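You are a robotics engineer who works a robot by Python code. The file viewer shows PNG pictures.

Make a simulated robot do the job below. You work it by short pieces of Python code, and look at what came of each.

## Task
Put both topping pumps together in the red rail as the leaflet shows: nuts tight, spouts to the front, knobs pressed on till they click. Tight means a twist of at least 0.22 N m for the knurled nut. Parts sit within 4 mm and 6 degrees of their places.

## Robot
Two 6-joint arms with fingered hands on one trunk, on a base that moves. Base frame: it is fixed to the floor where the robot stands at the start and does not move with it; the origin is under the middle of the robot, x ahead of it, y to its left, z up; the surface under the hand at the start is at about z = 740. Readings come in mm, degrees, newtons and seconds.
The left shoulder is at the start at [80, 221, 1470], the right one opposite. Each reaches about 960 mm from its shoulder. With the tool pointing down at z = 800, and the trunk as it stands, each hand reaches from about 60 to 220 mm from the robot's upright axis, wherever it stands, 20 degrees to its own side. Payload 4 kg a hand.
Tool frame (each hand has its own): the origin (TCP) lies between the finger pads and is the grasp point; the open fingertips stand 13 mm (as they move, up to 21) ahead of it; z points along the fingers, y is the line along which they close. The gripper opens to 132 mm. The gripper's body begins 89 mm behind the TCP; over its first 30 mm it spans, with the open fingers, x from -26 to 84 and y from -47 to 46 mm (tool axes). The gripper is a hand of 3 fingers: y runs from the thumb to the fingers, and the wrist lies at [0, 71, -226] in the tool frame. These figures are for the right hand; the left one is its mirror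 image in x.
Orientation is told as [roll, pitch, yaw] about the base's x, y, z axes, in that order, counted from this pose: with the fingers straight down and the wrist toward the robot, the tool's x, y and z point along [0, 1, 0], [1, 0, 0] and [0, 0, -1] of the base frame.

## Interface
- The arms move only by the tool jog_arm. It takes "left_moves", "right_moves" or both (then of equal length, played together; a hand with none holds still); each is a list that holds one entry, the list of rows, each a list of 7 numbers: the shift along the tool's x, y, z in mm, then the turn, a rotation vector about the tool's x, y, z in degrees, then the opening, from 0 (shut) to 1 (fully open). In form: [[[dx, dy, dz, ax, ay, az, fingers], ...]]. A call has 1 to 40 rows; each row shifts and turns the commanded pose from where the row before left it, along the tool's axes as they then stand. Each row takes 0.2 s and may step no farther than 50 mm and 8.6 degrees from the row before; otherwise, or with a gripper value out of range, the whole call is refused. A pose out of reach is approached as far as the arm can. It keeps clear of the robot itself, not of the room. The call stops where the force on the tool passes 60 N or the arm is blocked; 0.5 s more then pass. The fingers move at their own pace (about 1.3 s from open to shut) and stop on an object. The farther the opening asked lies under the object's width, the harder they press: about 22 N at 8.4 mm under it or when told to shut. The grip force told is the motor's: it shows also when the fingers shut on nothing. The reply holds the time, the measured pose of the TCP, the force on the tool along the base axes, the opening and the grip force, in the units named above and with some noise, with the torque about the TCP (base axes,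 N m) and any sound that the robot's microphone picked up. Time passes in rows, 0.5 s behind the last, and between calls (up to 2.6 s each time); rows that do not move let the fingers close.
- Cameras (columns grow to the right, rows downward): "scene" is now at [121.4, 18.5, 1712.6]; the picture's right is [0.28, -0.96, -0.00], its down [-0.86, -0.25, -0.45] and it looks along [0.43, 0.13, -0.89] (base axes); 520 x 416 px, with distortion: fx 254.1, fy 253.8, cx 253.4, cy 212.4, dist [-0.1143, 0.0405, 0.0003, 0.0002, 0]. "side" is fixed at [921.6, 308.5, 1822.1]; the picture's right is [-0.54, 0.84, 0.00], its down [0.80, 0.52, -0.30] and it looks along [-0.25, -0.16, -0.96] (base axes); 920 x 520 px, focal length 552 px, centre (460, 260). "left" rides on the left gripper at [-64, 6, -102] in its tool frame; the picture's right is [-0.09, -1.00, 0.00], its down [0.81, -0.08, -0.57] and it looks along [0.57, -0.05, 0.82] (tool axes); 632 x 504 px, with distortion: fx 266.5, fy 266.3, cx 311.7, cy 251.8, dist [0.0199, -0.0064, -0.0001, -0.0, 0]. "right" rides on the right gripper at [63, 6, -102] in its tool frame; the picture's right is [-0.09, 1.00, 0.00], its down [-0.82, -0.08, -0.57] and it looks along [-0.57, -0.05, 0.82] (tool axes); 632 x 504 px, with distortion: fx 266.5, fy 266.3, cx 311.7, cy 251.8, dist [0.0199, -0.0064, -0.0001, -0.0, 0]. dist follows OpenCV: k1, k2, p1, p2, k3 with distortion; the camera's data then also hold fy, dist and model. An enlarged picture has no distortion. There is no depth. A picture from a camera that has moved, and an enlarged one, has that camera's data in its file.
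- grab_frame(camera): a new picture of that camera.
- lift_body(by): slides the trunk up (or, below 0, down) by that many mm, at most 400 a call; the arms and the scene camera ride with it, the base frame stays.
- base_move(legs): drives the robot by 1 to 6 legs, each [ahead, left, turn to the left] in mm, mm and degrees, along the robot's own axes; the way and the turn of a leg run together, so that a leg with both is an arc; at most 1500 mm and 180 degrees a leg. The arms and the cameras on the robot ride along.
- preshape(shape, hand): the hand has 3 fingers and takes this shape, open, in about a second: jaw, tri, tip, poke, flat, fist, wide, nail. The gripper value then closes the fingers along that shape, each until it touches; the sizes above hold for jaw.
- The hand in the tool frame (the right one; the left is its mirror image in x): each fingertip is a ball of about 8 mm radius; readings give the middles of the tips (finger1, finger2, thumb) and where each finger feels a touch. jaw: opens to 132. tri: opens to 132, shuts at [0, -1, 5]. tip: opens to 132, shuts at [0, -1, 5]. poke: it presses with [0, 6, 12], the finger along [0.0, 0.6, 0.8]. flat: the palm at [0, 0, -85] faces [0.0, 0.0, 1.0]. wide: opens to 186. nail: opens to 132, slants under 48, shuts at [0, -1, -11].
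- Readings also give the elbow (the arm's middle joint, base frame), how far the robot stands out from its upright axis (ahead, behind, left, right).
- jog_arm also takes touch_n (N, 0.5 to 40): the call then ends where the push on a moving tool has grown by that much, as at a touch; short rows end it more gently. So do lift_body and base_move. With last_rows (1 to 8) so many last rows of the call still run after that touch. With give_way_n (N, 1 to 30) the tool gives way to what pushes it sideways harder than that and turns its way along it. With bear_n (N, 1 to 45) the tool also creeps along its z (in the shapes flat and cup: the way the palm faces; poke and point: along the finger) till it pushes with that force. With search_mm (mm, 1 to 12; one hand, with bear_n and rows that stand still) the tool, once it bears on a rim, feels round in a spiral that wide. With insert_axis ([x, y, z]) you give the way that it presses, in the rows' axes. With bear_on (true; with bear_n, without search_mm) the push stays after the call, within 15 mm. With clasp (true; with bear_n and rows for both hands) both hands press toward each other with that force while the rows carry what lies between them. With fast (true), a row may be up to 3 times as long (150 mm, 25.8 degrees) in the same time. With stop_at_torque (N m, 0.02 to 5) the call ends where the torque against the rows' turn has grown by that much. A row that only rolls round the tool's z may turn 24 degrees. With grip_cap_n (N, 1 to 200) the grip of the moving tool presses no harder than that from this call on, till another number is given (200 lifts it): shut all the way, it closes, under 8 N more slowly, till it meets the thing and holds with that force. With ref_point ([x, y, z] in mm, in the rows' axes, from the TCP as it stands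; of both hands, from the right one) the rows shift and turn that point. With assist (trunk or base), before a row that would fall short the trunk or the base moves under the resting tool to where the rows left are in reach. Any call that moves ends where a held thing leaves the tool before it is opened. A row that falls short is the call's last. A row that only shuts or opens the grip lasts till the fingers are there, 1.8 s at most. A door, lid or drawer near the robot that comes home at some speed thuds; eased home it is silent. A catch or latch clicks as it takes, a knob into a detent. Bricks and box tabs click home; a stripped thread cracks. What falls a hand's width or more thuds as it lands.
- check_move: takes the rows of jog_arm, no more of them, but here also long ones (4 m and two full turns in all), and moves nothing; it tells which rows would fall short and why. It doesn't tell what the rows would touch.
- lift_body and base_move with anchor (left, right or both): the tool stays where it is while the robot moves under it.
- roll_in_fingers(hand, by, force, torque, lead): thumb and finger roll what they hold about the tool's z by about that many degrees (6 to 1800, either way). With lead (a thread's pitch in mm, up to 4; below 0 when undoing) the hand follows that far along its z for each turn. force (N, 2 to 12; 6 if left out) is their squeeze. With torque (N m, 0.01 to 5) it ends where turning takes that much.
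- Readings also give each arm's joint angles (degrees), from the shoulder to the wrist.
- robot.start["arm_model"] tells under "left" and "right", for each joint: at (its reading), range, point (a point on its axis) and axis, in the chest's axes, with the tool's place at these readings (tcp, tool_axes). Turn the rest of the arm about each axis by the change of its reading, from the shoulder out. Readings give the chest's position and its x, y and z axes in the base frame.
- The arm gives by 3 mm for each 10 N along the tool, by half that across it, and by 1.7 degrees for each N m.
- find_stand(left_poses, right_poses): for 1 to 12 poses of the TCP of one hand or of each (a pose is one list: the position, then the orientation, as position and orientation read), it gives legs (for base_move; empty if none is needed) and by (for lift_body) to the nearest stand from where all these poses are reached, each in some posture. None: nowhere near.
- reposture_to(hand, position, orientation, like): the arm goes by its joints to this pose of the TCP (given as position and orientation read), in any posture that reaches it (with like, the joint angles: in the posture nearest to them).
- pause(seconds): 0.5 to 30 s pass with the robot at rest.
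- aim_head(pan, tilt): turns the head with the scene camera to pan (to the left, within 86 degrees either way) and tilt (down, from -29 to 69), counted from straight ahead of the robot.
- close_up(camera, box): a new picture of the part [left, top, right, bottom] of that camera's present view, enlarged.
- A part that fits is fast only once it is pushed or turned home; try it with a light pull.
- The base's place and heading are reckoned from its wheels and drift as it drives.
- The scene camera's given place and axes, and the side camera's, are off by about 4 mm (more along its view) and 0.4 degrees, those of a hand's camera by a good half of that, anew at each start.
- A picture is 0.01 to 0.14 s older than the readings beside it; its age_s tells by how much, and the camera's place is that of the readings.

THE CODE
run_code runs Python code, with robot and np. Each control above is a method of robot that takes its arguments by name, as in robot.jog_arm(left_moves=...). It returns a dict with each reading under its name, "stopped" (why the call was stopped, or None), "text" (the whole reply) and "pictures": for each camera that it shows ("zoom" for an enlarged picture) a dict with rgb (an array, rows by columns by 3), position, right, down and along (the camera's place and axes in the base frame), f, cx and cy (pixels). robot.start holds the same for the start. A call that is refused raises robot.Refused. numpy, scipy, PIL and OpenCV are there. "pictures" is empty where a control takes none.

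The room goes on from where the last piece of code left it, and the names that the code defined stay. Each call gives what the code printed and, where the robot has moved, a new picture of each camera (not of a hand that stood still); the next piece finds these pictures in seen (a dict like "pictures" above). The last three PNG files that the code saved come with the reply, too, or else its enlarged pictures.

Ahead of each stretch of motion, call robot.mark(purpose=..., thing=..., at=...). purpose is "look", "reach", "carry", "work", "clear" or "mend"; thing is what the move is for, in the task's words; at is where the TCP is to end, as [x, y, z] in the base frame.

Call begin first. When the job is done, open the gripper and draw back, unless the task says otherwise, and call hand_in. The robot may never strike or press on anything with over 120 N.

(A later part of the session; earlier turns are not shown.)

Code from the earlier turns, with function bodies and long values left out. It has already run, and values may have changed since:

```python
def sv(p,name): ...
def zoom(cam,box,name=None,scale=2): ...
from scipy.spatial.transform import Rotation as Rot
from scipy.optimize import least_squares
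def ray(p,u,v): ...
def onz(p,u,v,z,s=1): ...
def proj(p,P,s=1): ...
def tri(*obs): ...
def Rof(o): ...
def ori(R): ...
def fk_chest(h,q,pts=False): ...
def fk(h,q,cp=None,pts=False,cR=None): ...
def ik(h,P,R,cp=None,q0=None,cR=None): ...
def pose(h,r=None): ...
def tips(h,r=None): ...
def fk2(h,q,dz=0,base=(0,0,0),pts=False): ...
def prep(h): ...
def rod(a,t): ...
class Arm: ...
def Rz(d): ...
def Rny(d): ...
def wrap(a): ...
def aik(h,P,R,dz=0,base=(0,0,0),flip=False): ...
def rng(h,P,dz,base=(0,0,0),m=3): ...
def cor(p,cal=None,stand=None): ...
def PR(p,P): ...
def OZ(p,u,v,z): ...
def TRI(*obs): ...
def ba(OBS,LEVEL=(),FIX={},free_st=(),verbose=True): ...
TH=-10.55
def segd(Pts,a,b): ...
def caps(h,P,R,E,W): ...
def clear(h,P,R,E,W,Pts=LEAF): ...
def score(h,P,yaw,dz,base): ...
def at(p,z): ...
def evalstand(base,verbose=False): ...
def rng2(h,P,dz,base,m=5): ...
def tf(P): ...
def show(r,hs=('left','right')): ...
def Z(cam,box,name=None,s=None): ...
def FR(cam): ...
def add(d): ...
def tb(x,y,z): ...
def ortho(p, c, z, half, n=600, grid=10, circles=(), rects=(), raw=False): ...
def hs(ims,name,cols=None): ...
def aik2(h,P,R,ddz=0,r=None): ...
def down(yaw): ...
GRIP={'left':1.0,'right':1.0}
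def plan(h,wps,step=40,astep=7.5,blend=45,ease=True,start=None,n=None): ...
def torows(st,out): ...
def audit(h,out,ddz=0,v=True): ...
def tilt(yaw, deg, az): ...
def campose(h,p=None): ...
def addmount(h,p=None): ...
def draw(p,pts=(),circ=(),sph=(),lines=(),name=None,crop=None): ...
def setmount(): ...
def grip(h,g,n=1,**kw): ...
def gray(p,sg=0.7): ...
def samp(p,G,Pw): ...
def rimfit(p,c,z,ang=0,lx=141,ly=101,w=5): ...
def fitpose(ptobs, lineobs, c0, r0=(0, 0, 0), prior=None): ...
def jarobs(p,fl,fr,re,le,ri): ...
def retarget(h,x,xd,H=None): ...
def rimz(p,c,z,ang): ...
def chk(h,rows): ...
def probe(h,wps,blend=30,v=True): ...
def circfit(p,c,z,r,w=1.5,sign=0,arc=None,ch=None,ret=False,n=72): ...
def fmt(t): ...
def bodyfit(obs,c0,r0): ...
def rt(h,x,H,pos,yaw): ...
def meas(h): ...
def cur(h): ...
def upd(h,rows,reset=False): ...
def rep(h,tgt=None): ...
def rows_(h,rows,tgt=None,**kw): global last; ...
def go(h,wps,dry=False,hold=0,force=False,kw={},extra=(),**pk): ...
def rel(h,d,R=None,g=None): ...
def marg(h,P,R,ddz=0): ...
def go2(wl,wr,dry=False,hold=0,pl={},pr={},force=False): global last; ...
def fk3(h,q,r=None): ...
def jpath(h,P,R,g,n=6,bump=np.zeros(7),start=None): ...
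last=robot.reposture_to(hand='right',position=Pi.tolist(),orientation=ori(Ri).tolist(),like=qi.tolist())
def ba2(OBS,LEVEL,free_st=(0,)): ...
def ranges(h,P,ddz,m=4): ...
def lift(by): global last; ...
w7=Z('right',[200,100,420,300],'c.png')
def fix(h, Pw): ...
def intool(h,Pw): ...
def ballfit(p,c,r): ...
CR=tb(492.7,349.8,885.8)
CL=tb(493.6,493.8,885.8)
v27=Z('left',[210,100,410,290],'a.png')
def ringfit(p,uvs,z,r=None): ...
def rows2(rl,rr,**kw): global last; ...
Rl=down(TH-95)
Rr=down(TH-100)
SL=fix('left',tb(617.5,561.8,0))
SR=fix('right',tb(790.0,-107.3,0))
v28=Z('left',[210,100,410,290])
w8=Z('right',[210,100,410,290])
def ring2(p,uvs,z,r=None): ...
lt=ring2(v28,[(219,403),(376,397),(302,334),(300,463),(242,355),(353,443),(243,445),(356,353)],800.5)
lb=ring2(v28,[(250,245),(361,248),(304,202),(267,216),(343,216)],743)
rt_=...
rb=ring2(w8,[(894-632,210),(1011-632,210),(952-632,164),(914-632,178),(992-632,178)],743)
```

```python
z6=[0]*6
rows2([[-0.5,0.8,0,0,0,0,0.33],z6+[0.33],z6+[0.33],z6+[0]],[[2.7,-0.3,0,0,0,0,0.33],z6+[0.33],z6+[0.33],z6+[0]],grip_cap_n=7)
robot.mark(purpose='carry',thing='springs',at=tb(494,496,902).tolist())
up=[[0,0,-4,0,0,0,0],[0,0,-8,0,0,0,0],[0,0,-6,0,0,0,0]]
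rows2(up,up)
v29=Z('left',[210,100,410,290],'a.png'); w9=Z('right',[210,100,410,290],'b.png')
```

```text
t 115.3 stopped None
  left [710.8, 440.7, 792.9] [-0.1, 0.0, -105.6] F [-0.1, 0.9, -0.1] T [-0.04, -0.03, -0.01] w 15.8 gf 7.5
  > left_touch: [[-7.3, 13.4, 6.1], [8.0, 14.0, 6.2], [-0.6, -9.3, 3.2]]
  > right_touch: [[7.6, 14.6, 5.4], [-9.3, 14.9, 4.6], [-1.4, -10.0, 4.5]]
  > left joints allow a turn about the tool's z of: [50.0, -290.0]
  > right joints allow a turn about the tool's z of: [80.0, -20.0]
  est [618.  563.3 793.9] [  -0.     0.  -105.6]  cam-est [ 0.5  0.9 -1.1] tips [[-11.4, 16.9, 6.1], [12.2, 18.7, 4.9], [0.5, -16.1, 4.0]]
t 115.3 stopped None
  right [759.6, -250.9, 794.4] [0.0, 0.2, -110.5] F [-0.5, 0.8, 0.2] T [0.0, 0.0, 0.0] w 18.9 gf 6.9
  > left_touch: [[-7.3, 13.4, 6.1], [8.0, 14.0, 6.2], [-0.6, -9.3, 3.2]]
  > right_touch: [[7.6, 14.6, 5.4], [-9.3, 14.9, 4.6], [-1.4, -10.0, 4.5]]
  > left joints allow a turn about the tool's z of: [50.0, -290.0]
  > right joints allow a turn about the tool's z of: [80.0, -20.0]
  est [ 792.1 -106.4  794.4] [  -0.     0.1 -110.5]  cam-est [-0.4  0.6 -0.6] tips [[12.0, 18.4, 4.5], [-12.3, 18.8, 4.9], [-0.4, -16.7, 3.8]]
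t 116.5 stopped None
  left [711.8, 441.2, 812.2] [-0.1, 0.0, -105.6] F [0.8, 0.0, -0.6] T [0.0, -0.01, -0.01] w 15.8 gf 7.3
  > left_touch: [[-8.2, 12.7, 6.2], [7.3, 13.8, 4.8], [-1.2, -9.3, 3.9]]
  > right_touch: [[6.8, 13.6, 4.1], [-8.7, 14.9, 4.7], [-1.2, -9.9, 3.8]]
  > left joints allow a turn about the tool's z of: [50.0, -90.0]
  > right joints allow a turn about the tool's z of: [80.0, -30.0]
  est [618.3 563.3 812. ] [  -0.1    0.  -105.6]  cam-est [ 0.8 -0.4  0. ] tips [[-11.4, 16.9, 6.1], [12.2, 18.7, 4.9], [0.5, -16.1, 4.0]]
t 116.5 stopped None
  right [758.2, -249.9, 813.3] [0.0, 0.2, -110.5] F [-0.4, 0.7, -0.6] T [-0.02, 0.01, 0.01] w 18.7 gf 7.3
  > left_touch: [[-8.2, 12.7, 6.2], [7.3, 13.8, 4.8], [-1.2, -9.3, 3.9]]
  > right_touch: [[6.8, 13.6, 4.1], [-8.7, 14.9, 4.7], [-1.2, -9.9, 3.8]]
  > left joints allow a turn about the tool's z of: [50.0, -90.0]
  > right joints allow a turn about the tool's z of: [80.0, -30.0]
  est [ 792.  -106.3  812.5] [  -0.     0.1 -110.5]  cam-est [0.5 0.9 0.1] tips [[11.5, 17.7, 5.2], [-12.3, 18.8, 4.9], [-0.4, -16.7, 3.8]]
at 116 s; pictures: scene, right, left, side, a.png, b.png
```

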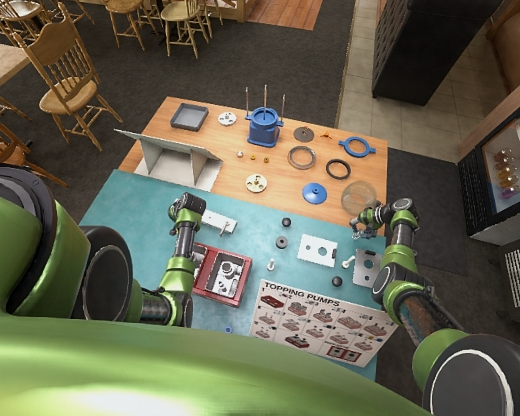

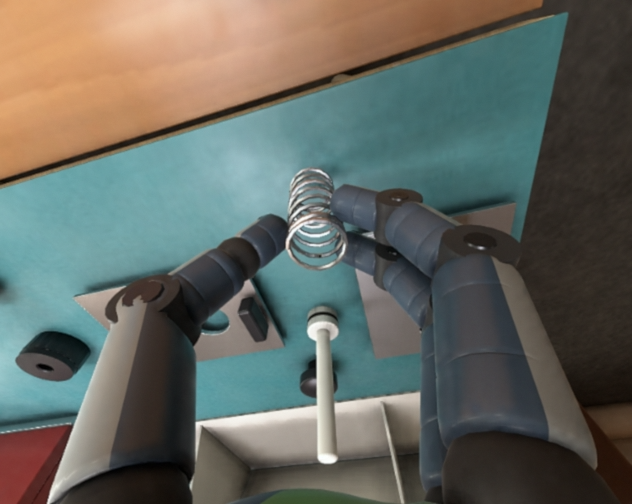

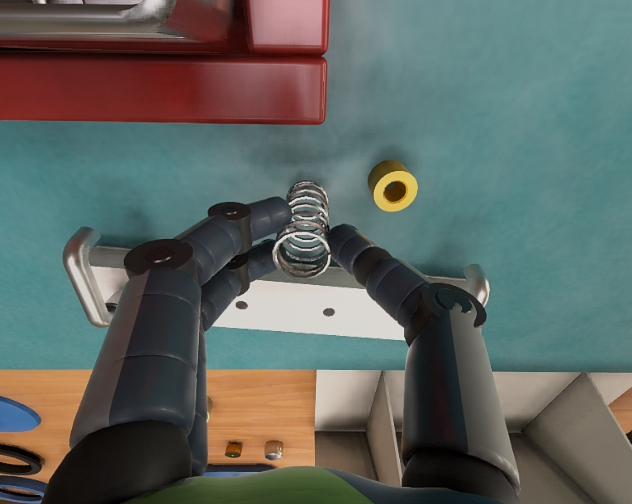

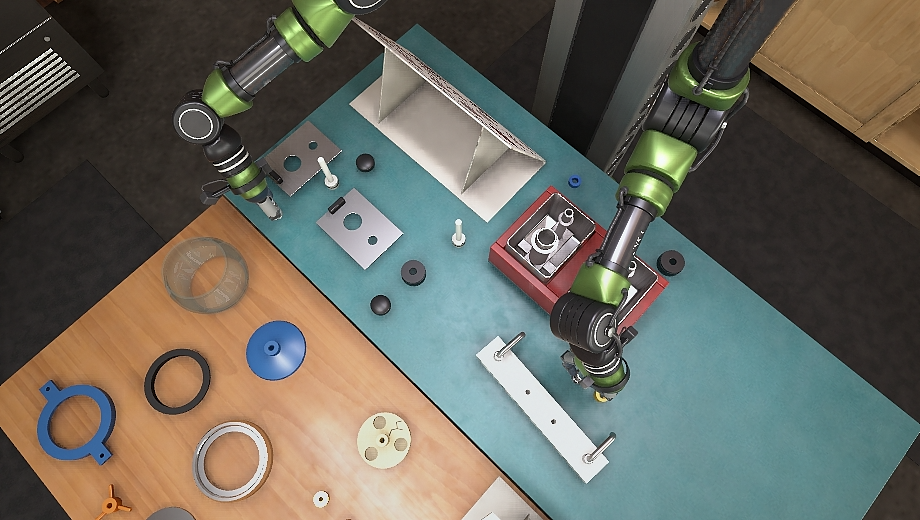

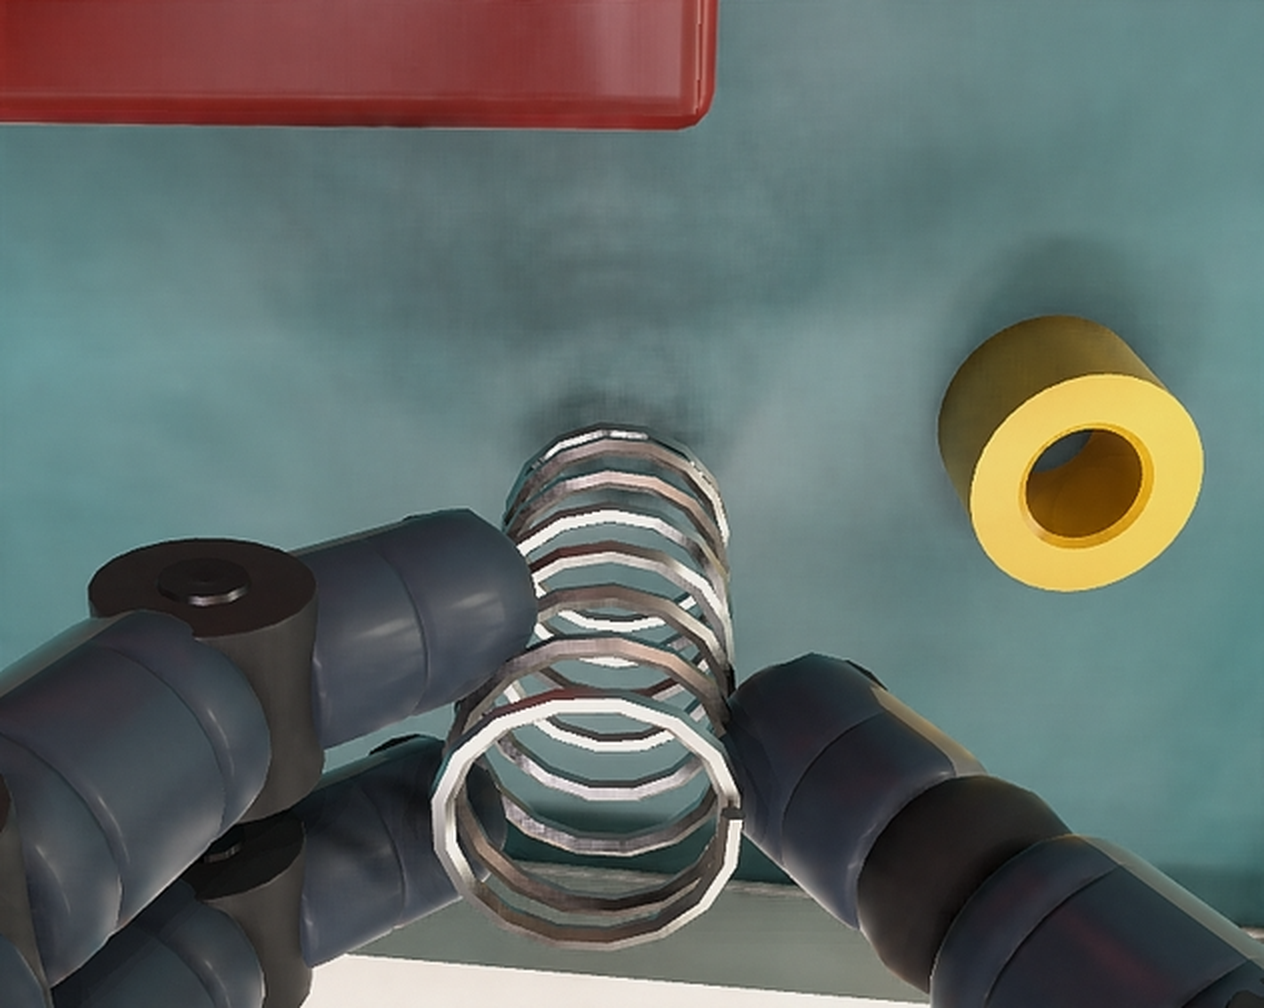

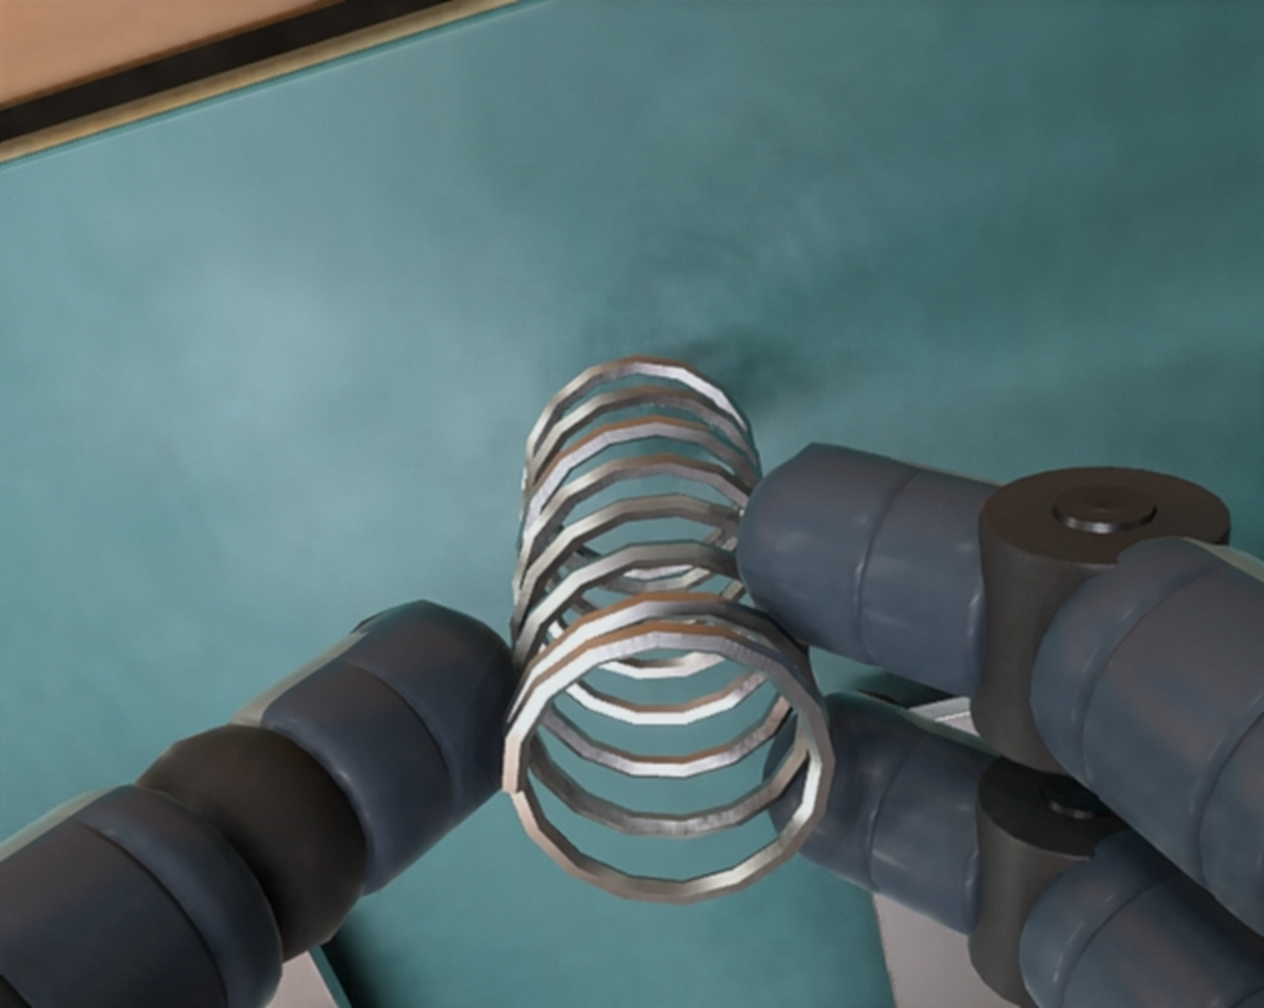

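```python
def toolring(h,p,uvs,zt,r=None):
    P,R=campose(h,p); q=cor(p); pts=[]
    for u,v in uvs:
        o,d=ray(q,u/p['s'],v/p['s']); o=R.T@(o-P); d=R.T@d; pts.append((o+d*(zt-o[2])/d[2])[:2])
    pts=np.array(pts); f=least_squares(lambda x:np.linalg.norm(pts-x[:2],axis=1)-(x[2] if r is None else r),np.r_[pts.mean(0),12]).x
    return np.array([f[0],f[1],zt]),round(f[2],2)
aL,r1=toolring('left',v29,[(432,820),(744,812),(597,688),(600,950),(480,726),(698,908),(482,912),(705,727)],-6.3); bL_,r2=toolring('left',v29,[(505,510),(729,520),(616,422),(542,450),(693,450)],51.2); print(aL,r1,bL_,r2)
aR,r1=toolring('right',w9,[(503,775),(834,758),(668,612),(678,904),(550,660),(785,860),(555,862),(790,655)],-6.2); bR_,r2=toolring('right',w9,[(524,460),(760,455),(640,355),(563,386),(718,386)],51.3); print(aR,r1,bR_,r2)
def aim(a,b,tgt,yaw,k=1.0):
    """hand pose that puts tool point b at tgt with the axis a->b plumb"""
    d=(b-a)/np.linalg.norm(b-a); v=np.cross(d,[0,0,1.]); R=down(yaw)@Rot.from_rotvec(v*k).as_matrix()
    return np.asarray(tgt)-R@b,R
aL=aL+[-1.0,0,0]   # the top coil's own offset, as measured standing
TL=aim(aL,bL_,at(CL,891),TH-95); print(tf(TL[0]),ori(TL[1]))
P=cur('left')[0]; Pr=cur('right')[0]
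go2([(at(P,950)+tb(-10,-5,0),None),(TL[0]+tb(30,10,16),TL[1]),TL],[(at(Pr,935)+tb(-8,8,0),None),(tb(660,110,955),down(TH-88))],pl=dict(blend=30,step=35),pr=dict(blend=40,step=35))
v30=Z('left',[210,100,410,290],'a.png'); s26=Z('side',[570,255,660,325],'b.png')
```

```text
[ 2.2  3.3 -6.3] 13.38 [ 1.1  1.9 51.2] 13.22
[-1.2  3.6 -6.2] 13.35 [ 0.   1.5 51.3] 13.19
[492.7 497.  942.1] [   0.1   -1.4 -105.6]
left 12 rows; joint margin 20.1 at 11; leaflet clearance 188 at 0; max dq 5; q end [  10.  -27.    0.  127.  -37.  -89. -107.]
right 12 rows; joint margin 14.4 at 0; leaflet clearance 80 at 5; max dq 10; q end [-12.   2.   0. 104.  39. -95. 108.]
t 119.4 stopped None
  left [574.1, 397.8, 944.2] [0.2, -1.4, -105.1] F [-0.4, 0.0, -0.7] T [-0.02, 0.04, 0.03] w 16.3 gf 7.0
  > left_touch: [[-8.5, 12.5, 6.3], [8.2, 14.0, 5.3], [-1.3, -10.2, 4.1]]
  > right_touch: [[7.7, 14.5, 5.7], [-8.7, 14.2, 4.1], [0.5, -9.6, 3.6]]
  > left joints allow a turn about the tool's z of: [20.0, -30.0]
  > right joints allow a turn about the tool's z of: [60.0, -30.0]
  est [492.  496.  942.7] [   0.2   -1.4 -105.2] err [-0.6 -1.   0.6] cam-est [-0. -1. -1.] tips [[-11.4, 16.9, 6.1], [12.2, 18.7, 4.9], [0.5, -16.1, 4.0]]
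t 119.4 stopped None
  right [670.8, -12.3, 954.9] [0.1, -0.2, -98.6] F [0.5, 0.7, -0.5] T [0.0, 0.04, -0.01] w 18.6 gf 7.0
  > left_touch: [[-8.5, 12.5, 6.3], [8.2, 14.0, 5.3], [-1.3, -10.2, 4.1]]
  > right_touch: [[7.7, 14.5, 5.7], [-8.7, 14.2, 4.1], [0.5, -9.6, 3.6]]
  > left joints allow a turn about the tool's z of: [20.0, -30.0]
  > right joints allow a turn about the tool's z of: [60.0, -30.0]
  est [660.3 110.7 954.9] [  0.   -0.1 -98.6] err [ 0.3  0.7 -0.1] cam-est [-1.2  0.6 -0.1] tips [[11.5, 17.7, 5.2], [-12.3, 18.8, 4.9], [-0.4, -16.7, 3.8]]
at 119 s; pictures: scene, right, left, side, a.png, b.png
```

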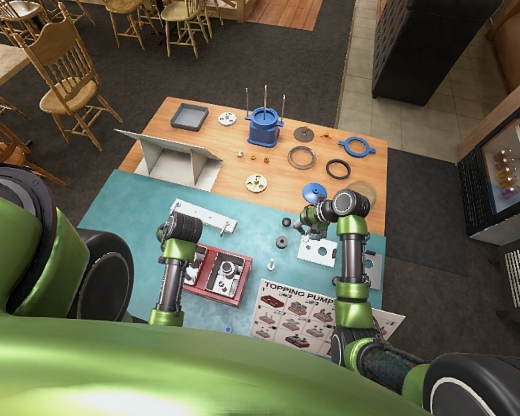

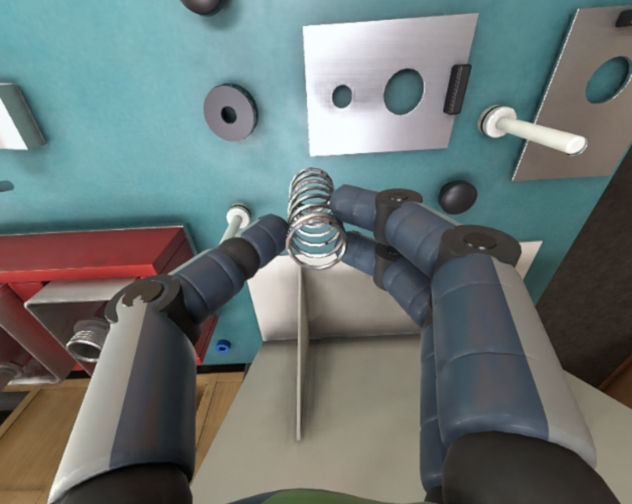

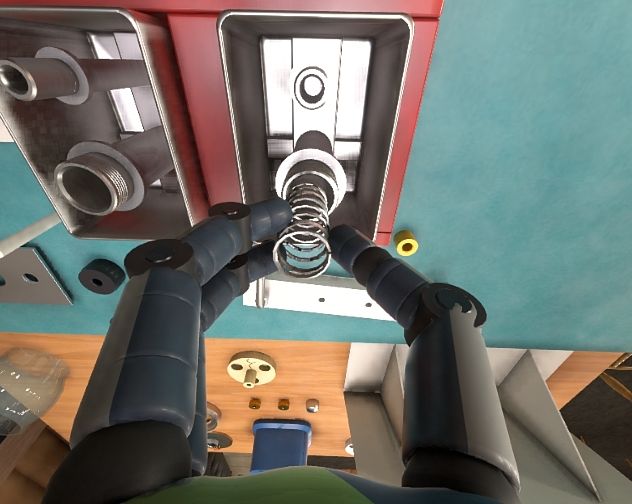

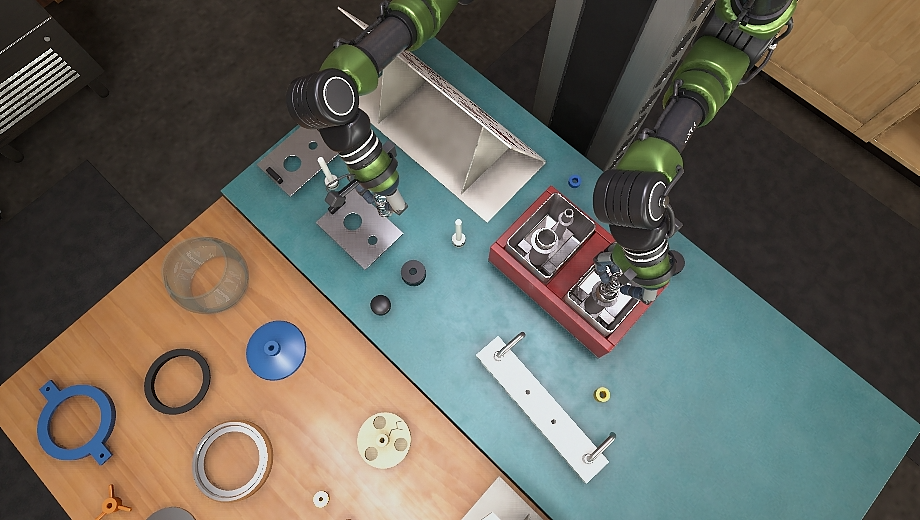

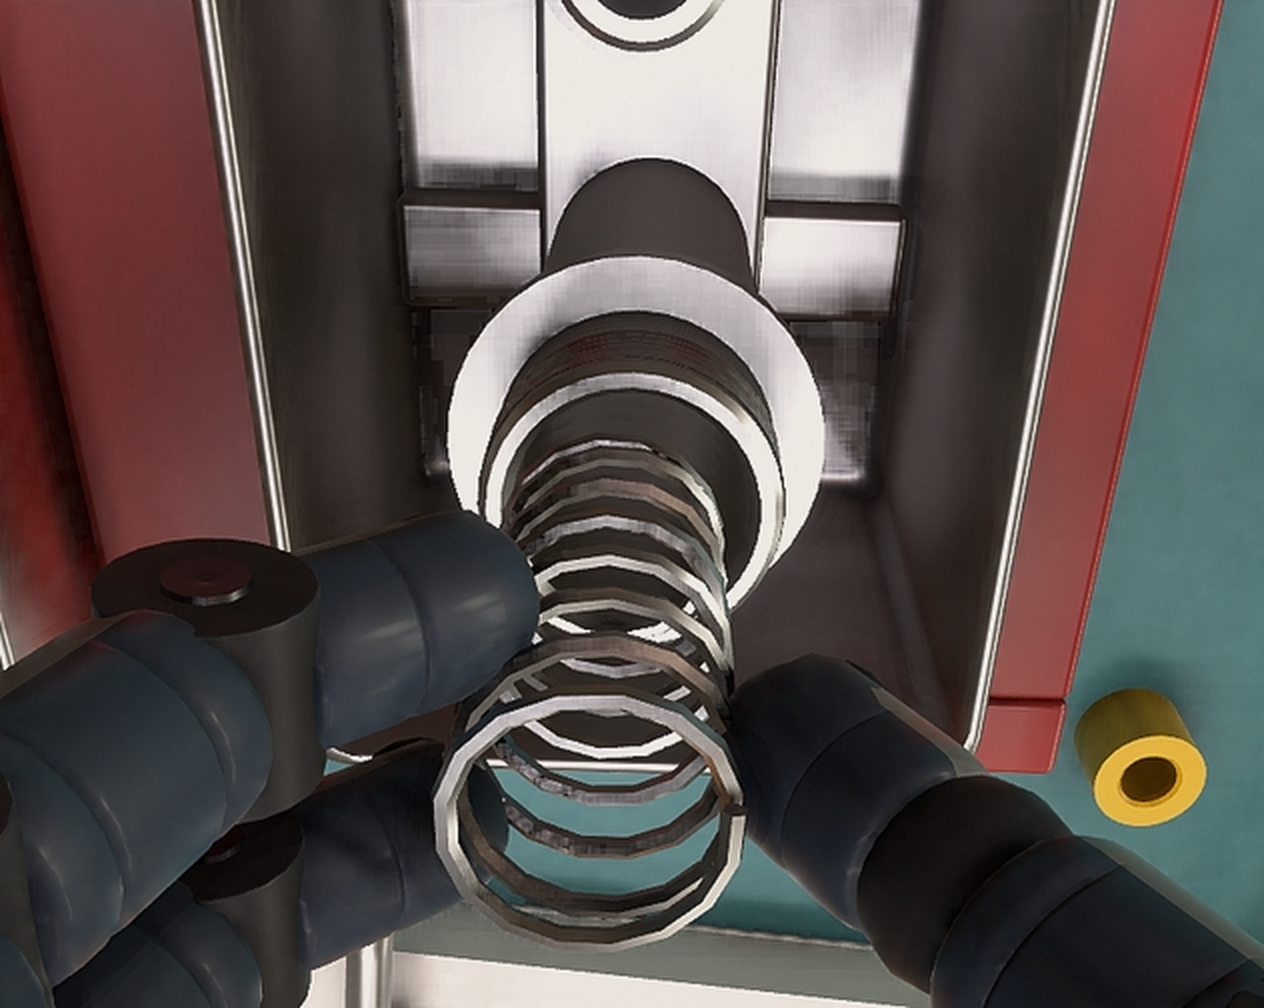

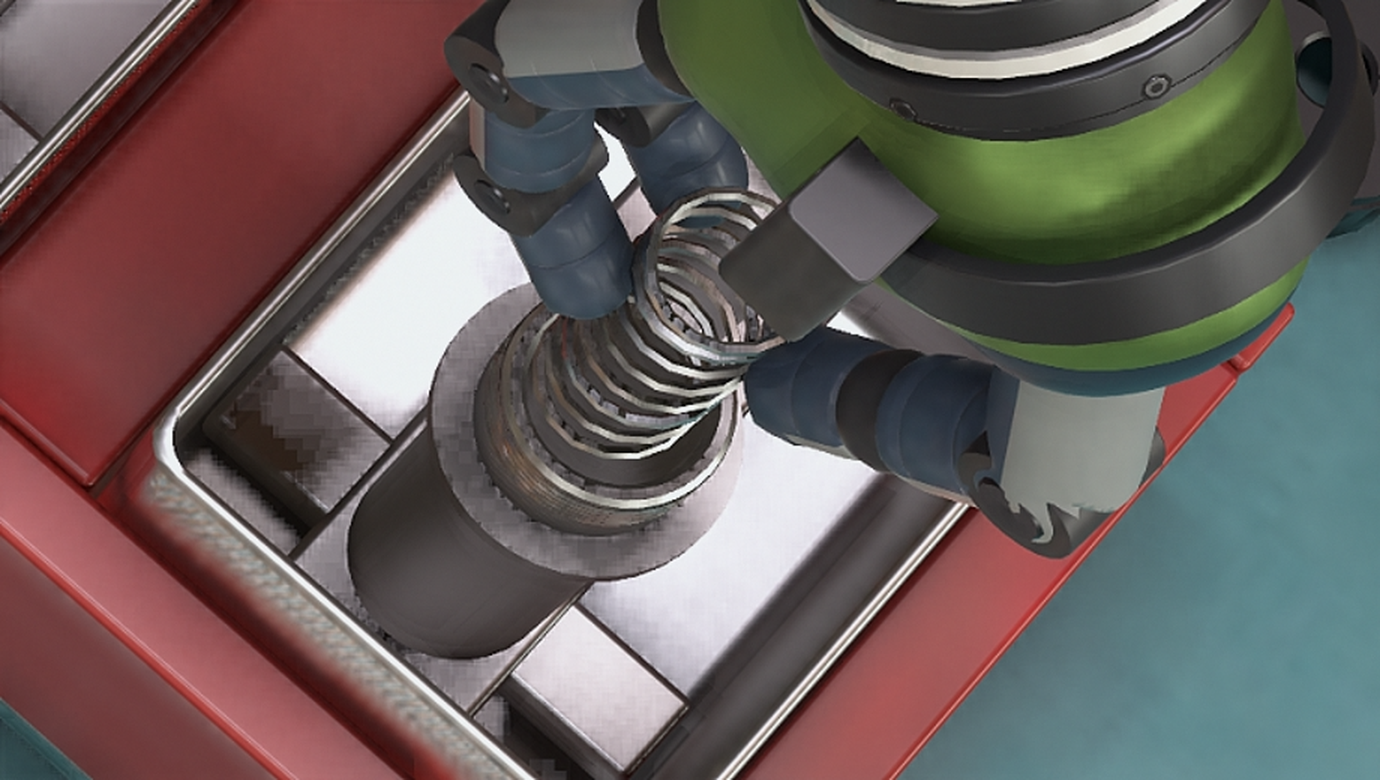

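```python
aL,r1=toolring('left',v30,[(434,820),(746,810),(597,688),(602,950),(482,726),(700,908),(484,912),(707,727)],-6.3); bL_,r2=toolring('left',v30,[(501,525),(724,535),(612,437),(540,464),(690,466)],51.2); aL=aL+[-1,0,0]; print(aL,r1,bL_,r2)
P,R=campose('left'); b=tf(P+R@bL_); print('foot',b,'top',tf(P+R@aL))
print('bore',fmt(circfit(v30,tf(CL),885.8,15.6,w=2.5,sign=1,arc=(80,260))),ringfit(v30,[(640,388),(762,505),(501,490),(700,405),(560,412),(740,575)],885.8))
print('side foot',ringfit(s26,[(541,368),(563,430),(622,463),(680,447),(550,330)],891,13.2),'bore',fmt(circfit(s26,tf(CL),885.8,17.3,w=1.5,arc=(-80,100))))
hs([ortho(v30,tf(CL),891,25,circles=[(493.6,493.8,13.2)]),ortho(s26,tf(CL),891,25,circles=[(493.6,493.8,13.2)]),ortho(v30,tf(CL),885.8,25,circles=[(493.6,493.8,15.6)]),ortho(s26,tf(CL),885.8,25,circles=[(493.6,493.8,15.6)])],'a.png',2)
```

```text
[ 1.2  3.1 -6.3] 13.38 [ 2.9  2.2 51.2] 13.22
foot [494.9 491.2 890.5] top [493. 492. 948.]
bore (493.2, 493.2) r 15.66 n 72 [493.1 493.3  15.5]
side foot [493.7 492.7  12. ] bore (494.1, 493.7) r 18.40 n 45
at 119 s; pictures: a.png
```

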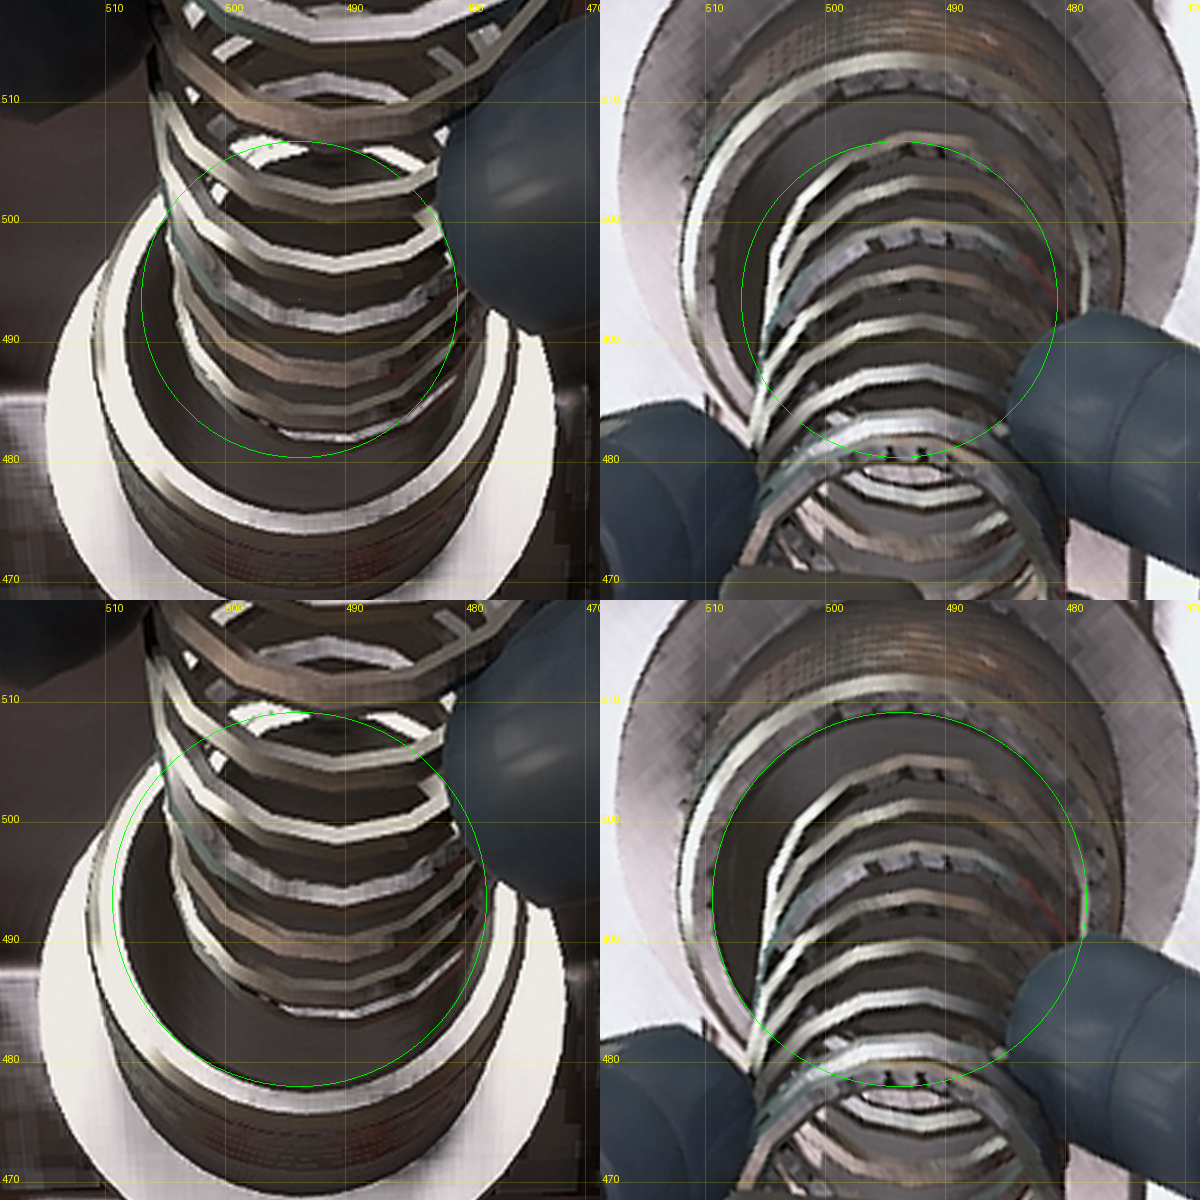

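```python
P,R=cur('left'); Pc,Rc=campose('left')
T=aim(aL,bL_,P+R@bL_+tb(-1.2,2.0,-1),TH-94.7,0.8)
go('left',[T,(at(T[0],903),T[1])],step=9,blend=.5,kw=dict(touch_n=2))
v31=Z('left',[210,100,410,290],'a.png')
```

```text
left 7 rows; joint margin 21.1 at 0; leaflet clearance 183 at 6; max dq 1; q end [   8.  -26.    0.  120.  -38.  -86. -104.]
t 121.6 stopped None
  left [575.1, 398.1, 902.3] [-1.2, -0.9, -105.2] F [0.0, -0.2, -0.7] T [0.0, 0.03, 0.01] w 16.5 gf 7.6
  > left_touch: [[-7.7, 11.9, 6.2], [7.7, 13.2, 5.2], [-1.1, -9.7, 3.9]]
  > right_touch: [[6.8, 13.4, 5.2], [-8.9, 12.7, 5.7], [-0.3, -11.2, 3.7]]
  > left joints allow a turn about the tool's z of: [20.0, -40.0]
  est [492.4 497.2 902.7] [  -1.3   -0.8 -105.2] err [ 0.2 -0.  -0.3] cam-est [ 0.7  0.3 -0.9] tips [[-11.4, 16.9, 6.1], [12.2, 18.7, 4.9], [0.5, -16.1, 4.0]]
at 122 s; pictures: scene, left, side, a.png
```

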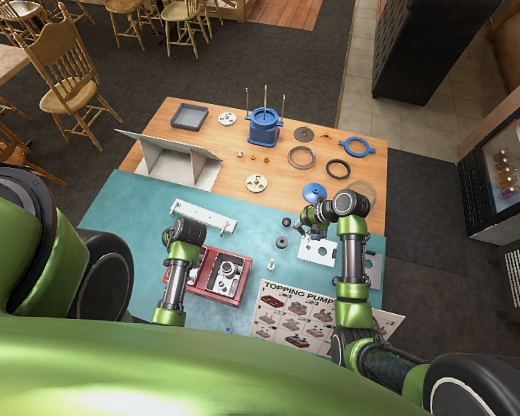

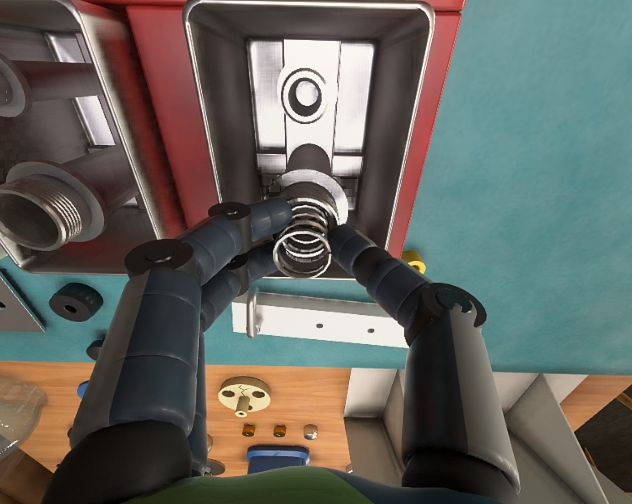

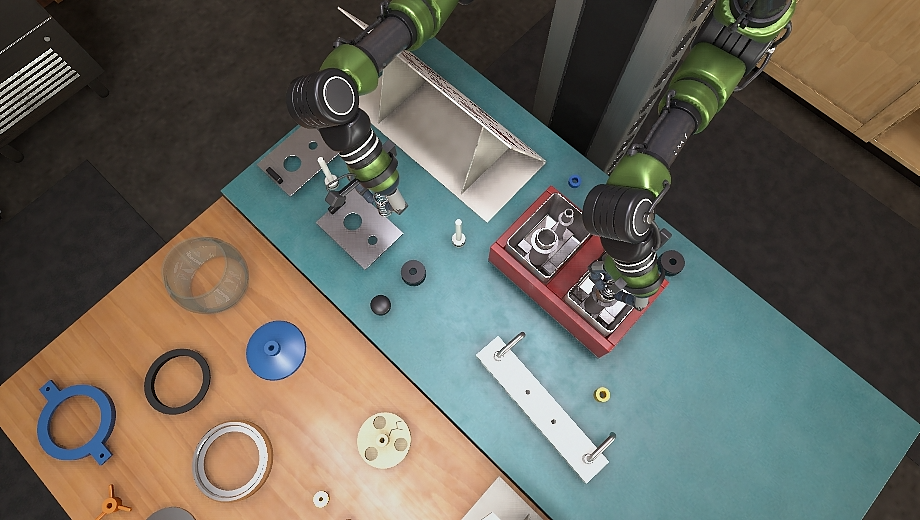

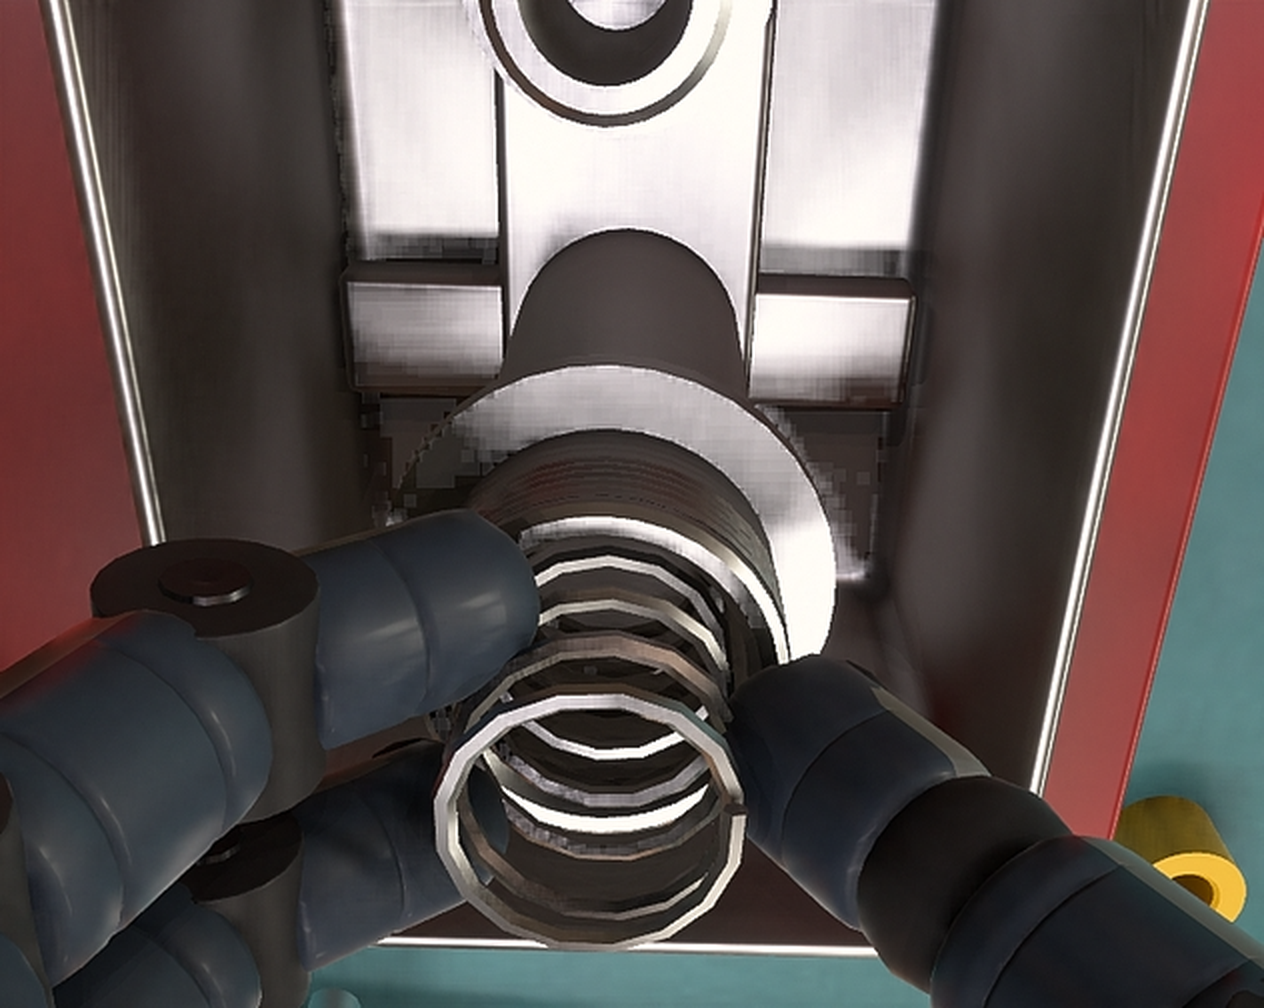

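```python
grip('left',0.3)
v32=Z('left',[210,100,410,290])
P=cur('left')[0]
aR=aR+[0.3,0,0]
TR=aim(aR,bR_,at(CR,891),TH-85); print(tf(TR[0]),ori(TR[1]))
robot.mark(purpose='carry',thing='second spring',at=at(TR[0],903).tolist())
go2([(at(P,930)+tb(15,5,0),None),(tb(575,560,945),None),(tb(560,690,950),down(TH-90))],[(TR[0]+tb(25,-30,18),TR[1]),TR],pl=dict(blend=30,step=35),pr=dict(blend=30,step=35))
w10=Z('right',[210,100,410,290],'a.png'); s27=Z('side',[505,200,595,270],'b.png'); s28=Z('side',[570,255,660,325]); hs([draw(v32).resize((690,550)),draw(s28).resize((690,390))],'c.png')
```

```text
t 122.8 stopped None
  left [575.1, 398.1, 902.5] [-1.2, -0.9, -105.2] F [-0.7, -0.4, 0.7] T [0.0, -0.02, 0.0] w 38.3 gf 0.0
  > right_touch: [[6.9, 14.3, 5.1], [-8.0, 13.6, 4.8], [-0.3, -11.7, 3.4]]
  > left joints allow a turn about the tool's z of: [20.0, -40.0]
  est [492.5 497.2 902.6] [  -1.3   -0.8 -105.2]  cam-est [ 0.6  0.3 -0.5] tips [[-11.5, 26.7, 5.4], [11.6, 28.2, 5.0], [-0.2, -29.0, 4.2]]
[493.2 353.2 942.2] [ -0.9  -2.  -95.5]
left 11 rows; joint margin 25.3 at 1; leaflet clearance 192 at 0; max dq 4; q end [  38.   -3.    0.  109.  -31.  -80. -130.]
right 11 rows; joint margin 20.7 at 0; leaflet clearance 62 at 6; max dq 5; q end [-56.   3.   0. 100.  24. -74. 141.]
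t 126.2 stopped None
  left [680.1, 574.4, 949.1] [0.0, 0.0, -100.7] F [-1.1, 0.3, 0.6] T [0.02, -0.01, 0.0] w 38.3 gf 0.1
  > right_touch: [[7.8, 14.1, 5.1], [-9.5, 12.8, 4.9], [0.5, -9.5, 4.2]]
  > left joints allow a turn about the tool's z of: [30.0, -60.0]
  > right joints allow a turn about the tool's z of: [20.0, -70.0]
  est [562.1 689.7 949.6] [   0.     0.  -100.6] err [ 2.1 -0.3 -0.4] cam-est [0.5 0.3 0.2] tips [[-12.4, 27.7, 5.3], [11.7, 27.1, 4.5], [-0.2, -29.0, 4.2]]
t 126.2 stopped None
  right [550.0, 257.3, 941.7] [-0.8, -1.9, -95.4] F [0.6, -0.6, 0.2] T [0.01, 0.01, -0.01] w 18.9 gf 7.3
  > right_touch: [[7.8, 14.1, 5.1], [-9.5, 12.8, 4.9], [0.5, -9.5, 4.2]]
  > left joints allow a turn about the tool's z of: [30.0, -60.0]
  > right joints allow a turn about the tool's z of: [20.0, -70.0]
  est [492.7 353.5 942.4] [ -0.9  -2.  -95.5] err [-0.5  0.4  0.2] cam-est [-1.3  0.2  0.9] tips [[11.5, 17.7, 5.2], [-11.8, 18.9, 5.7], [-0.4, -16.7, 3.8]]
at 126 s; pictures: scene, right, left, side, a.png, b.png, c.png
```

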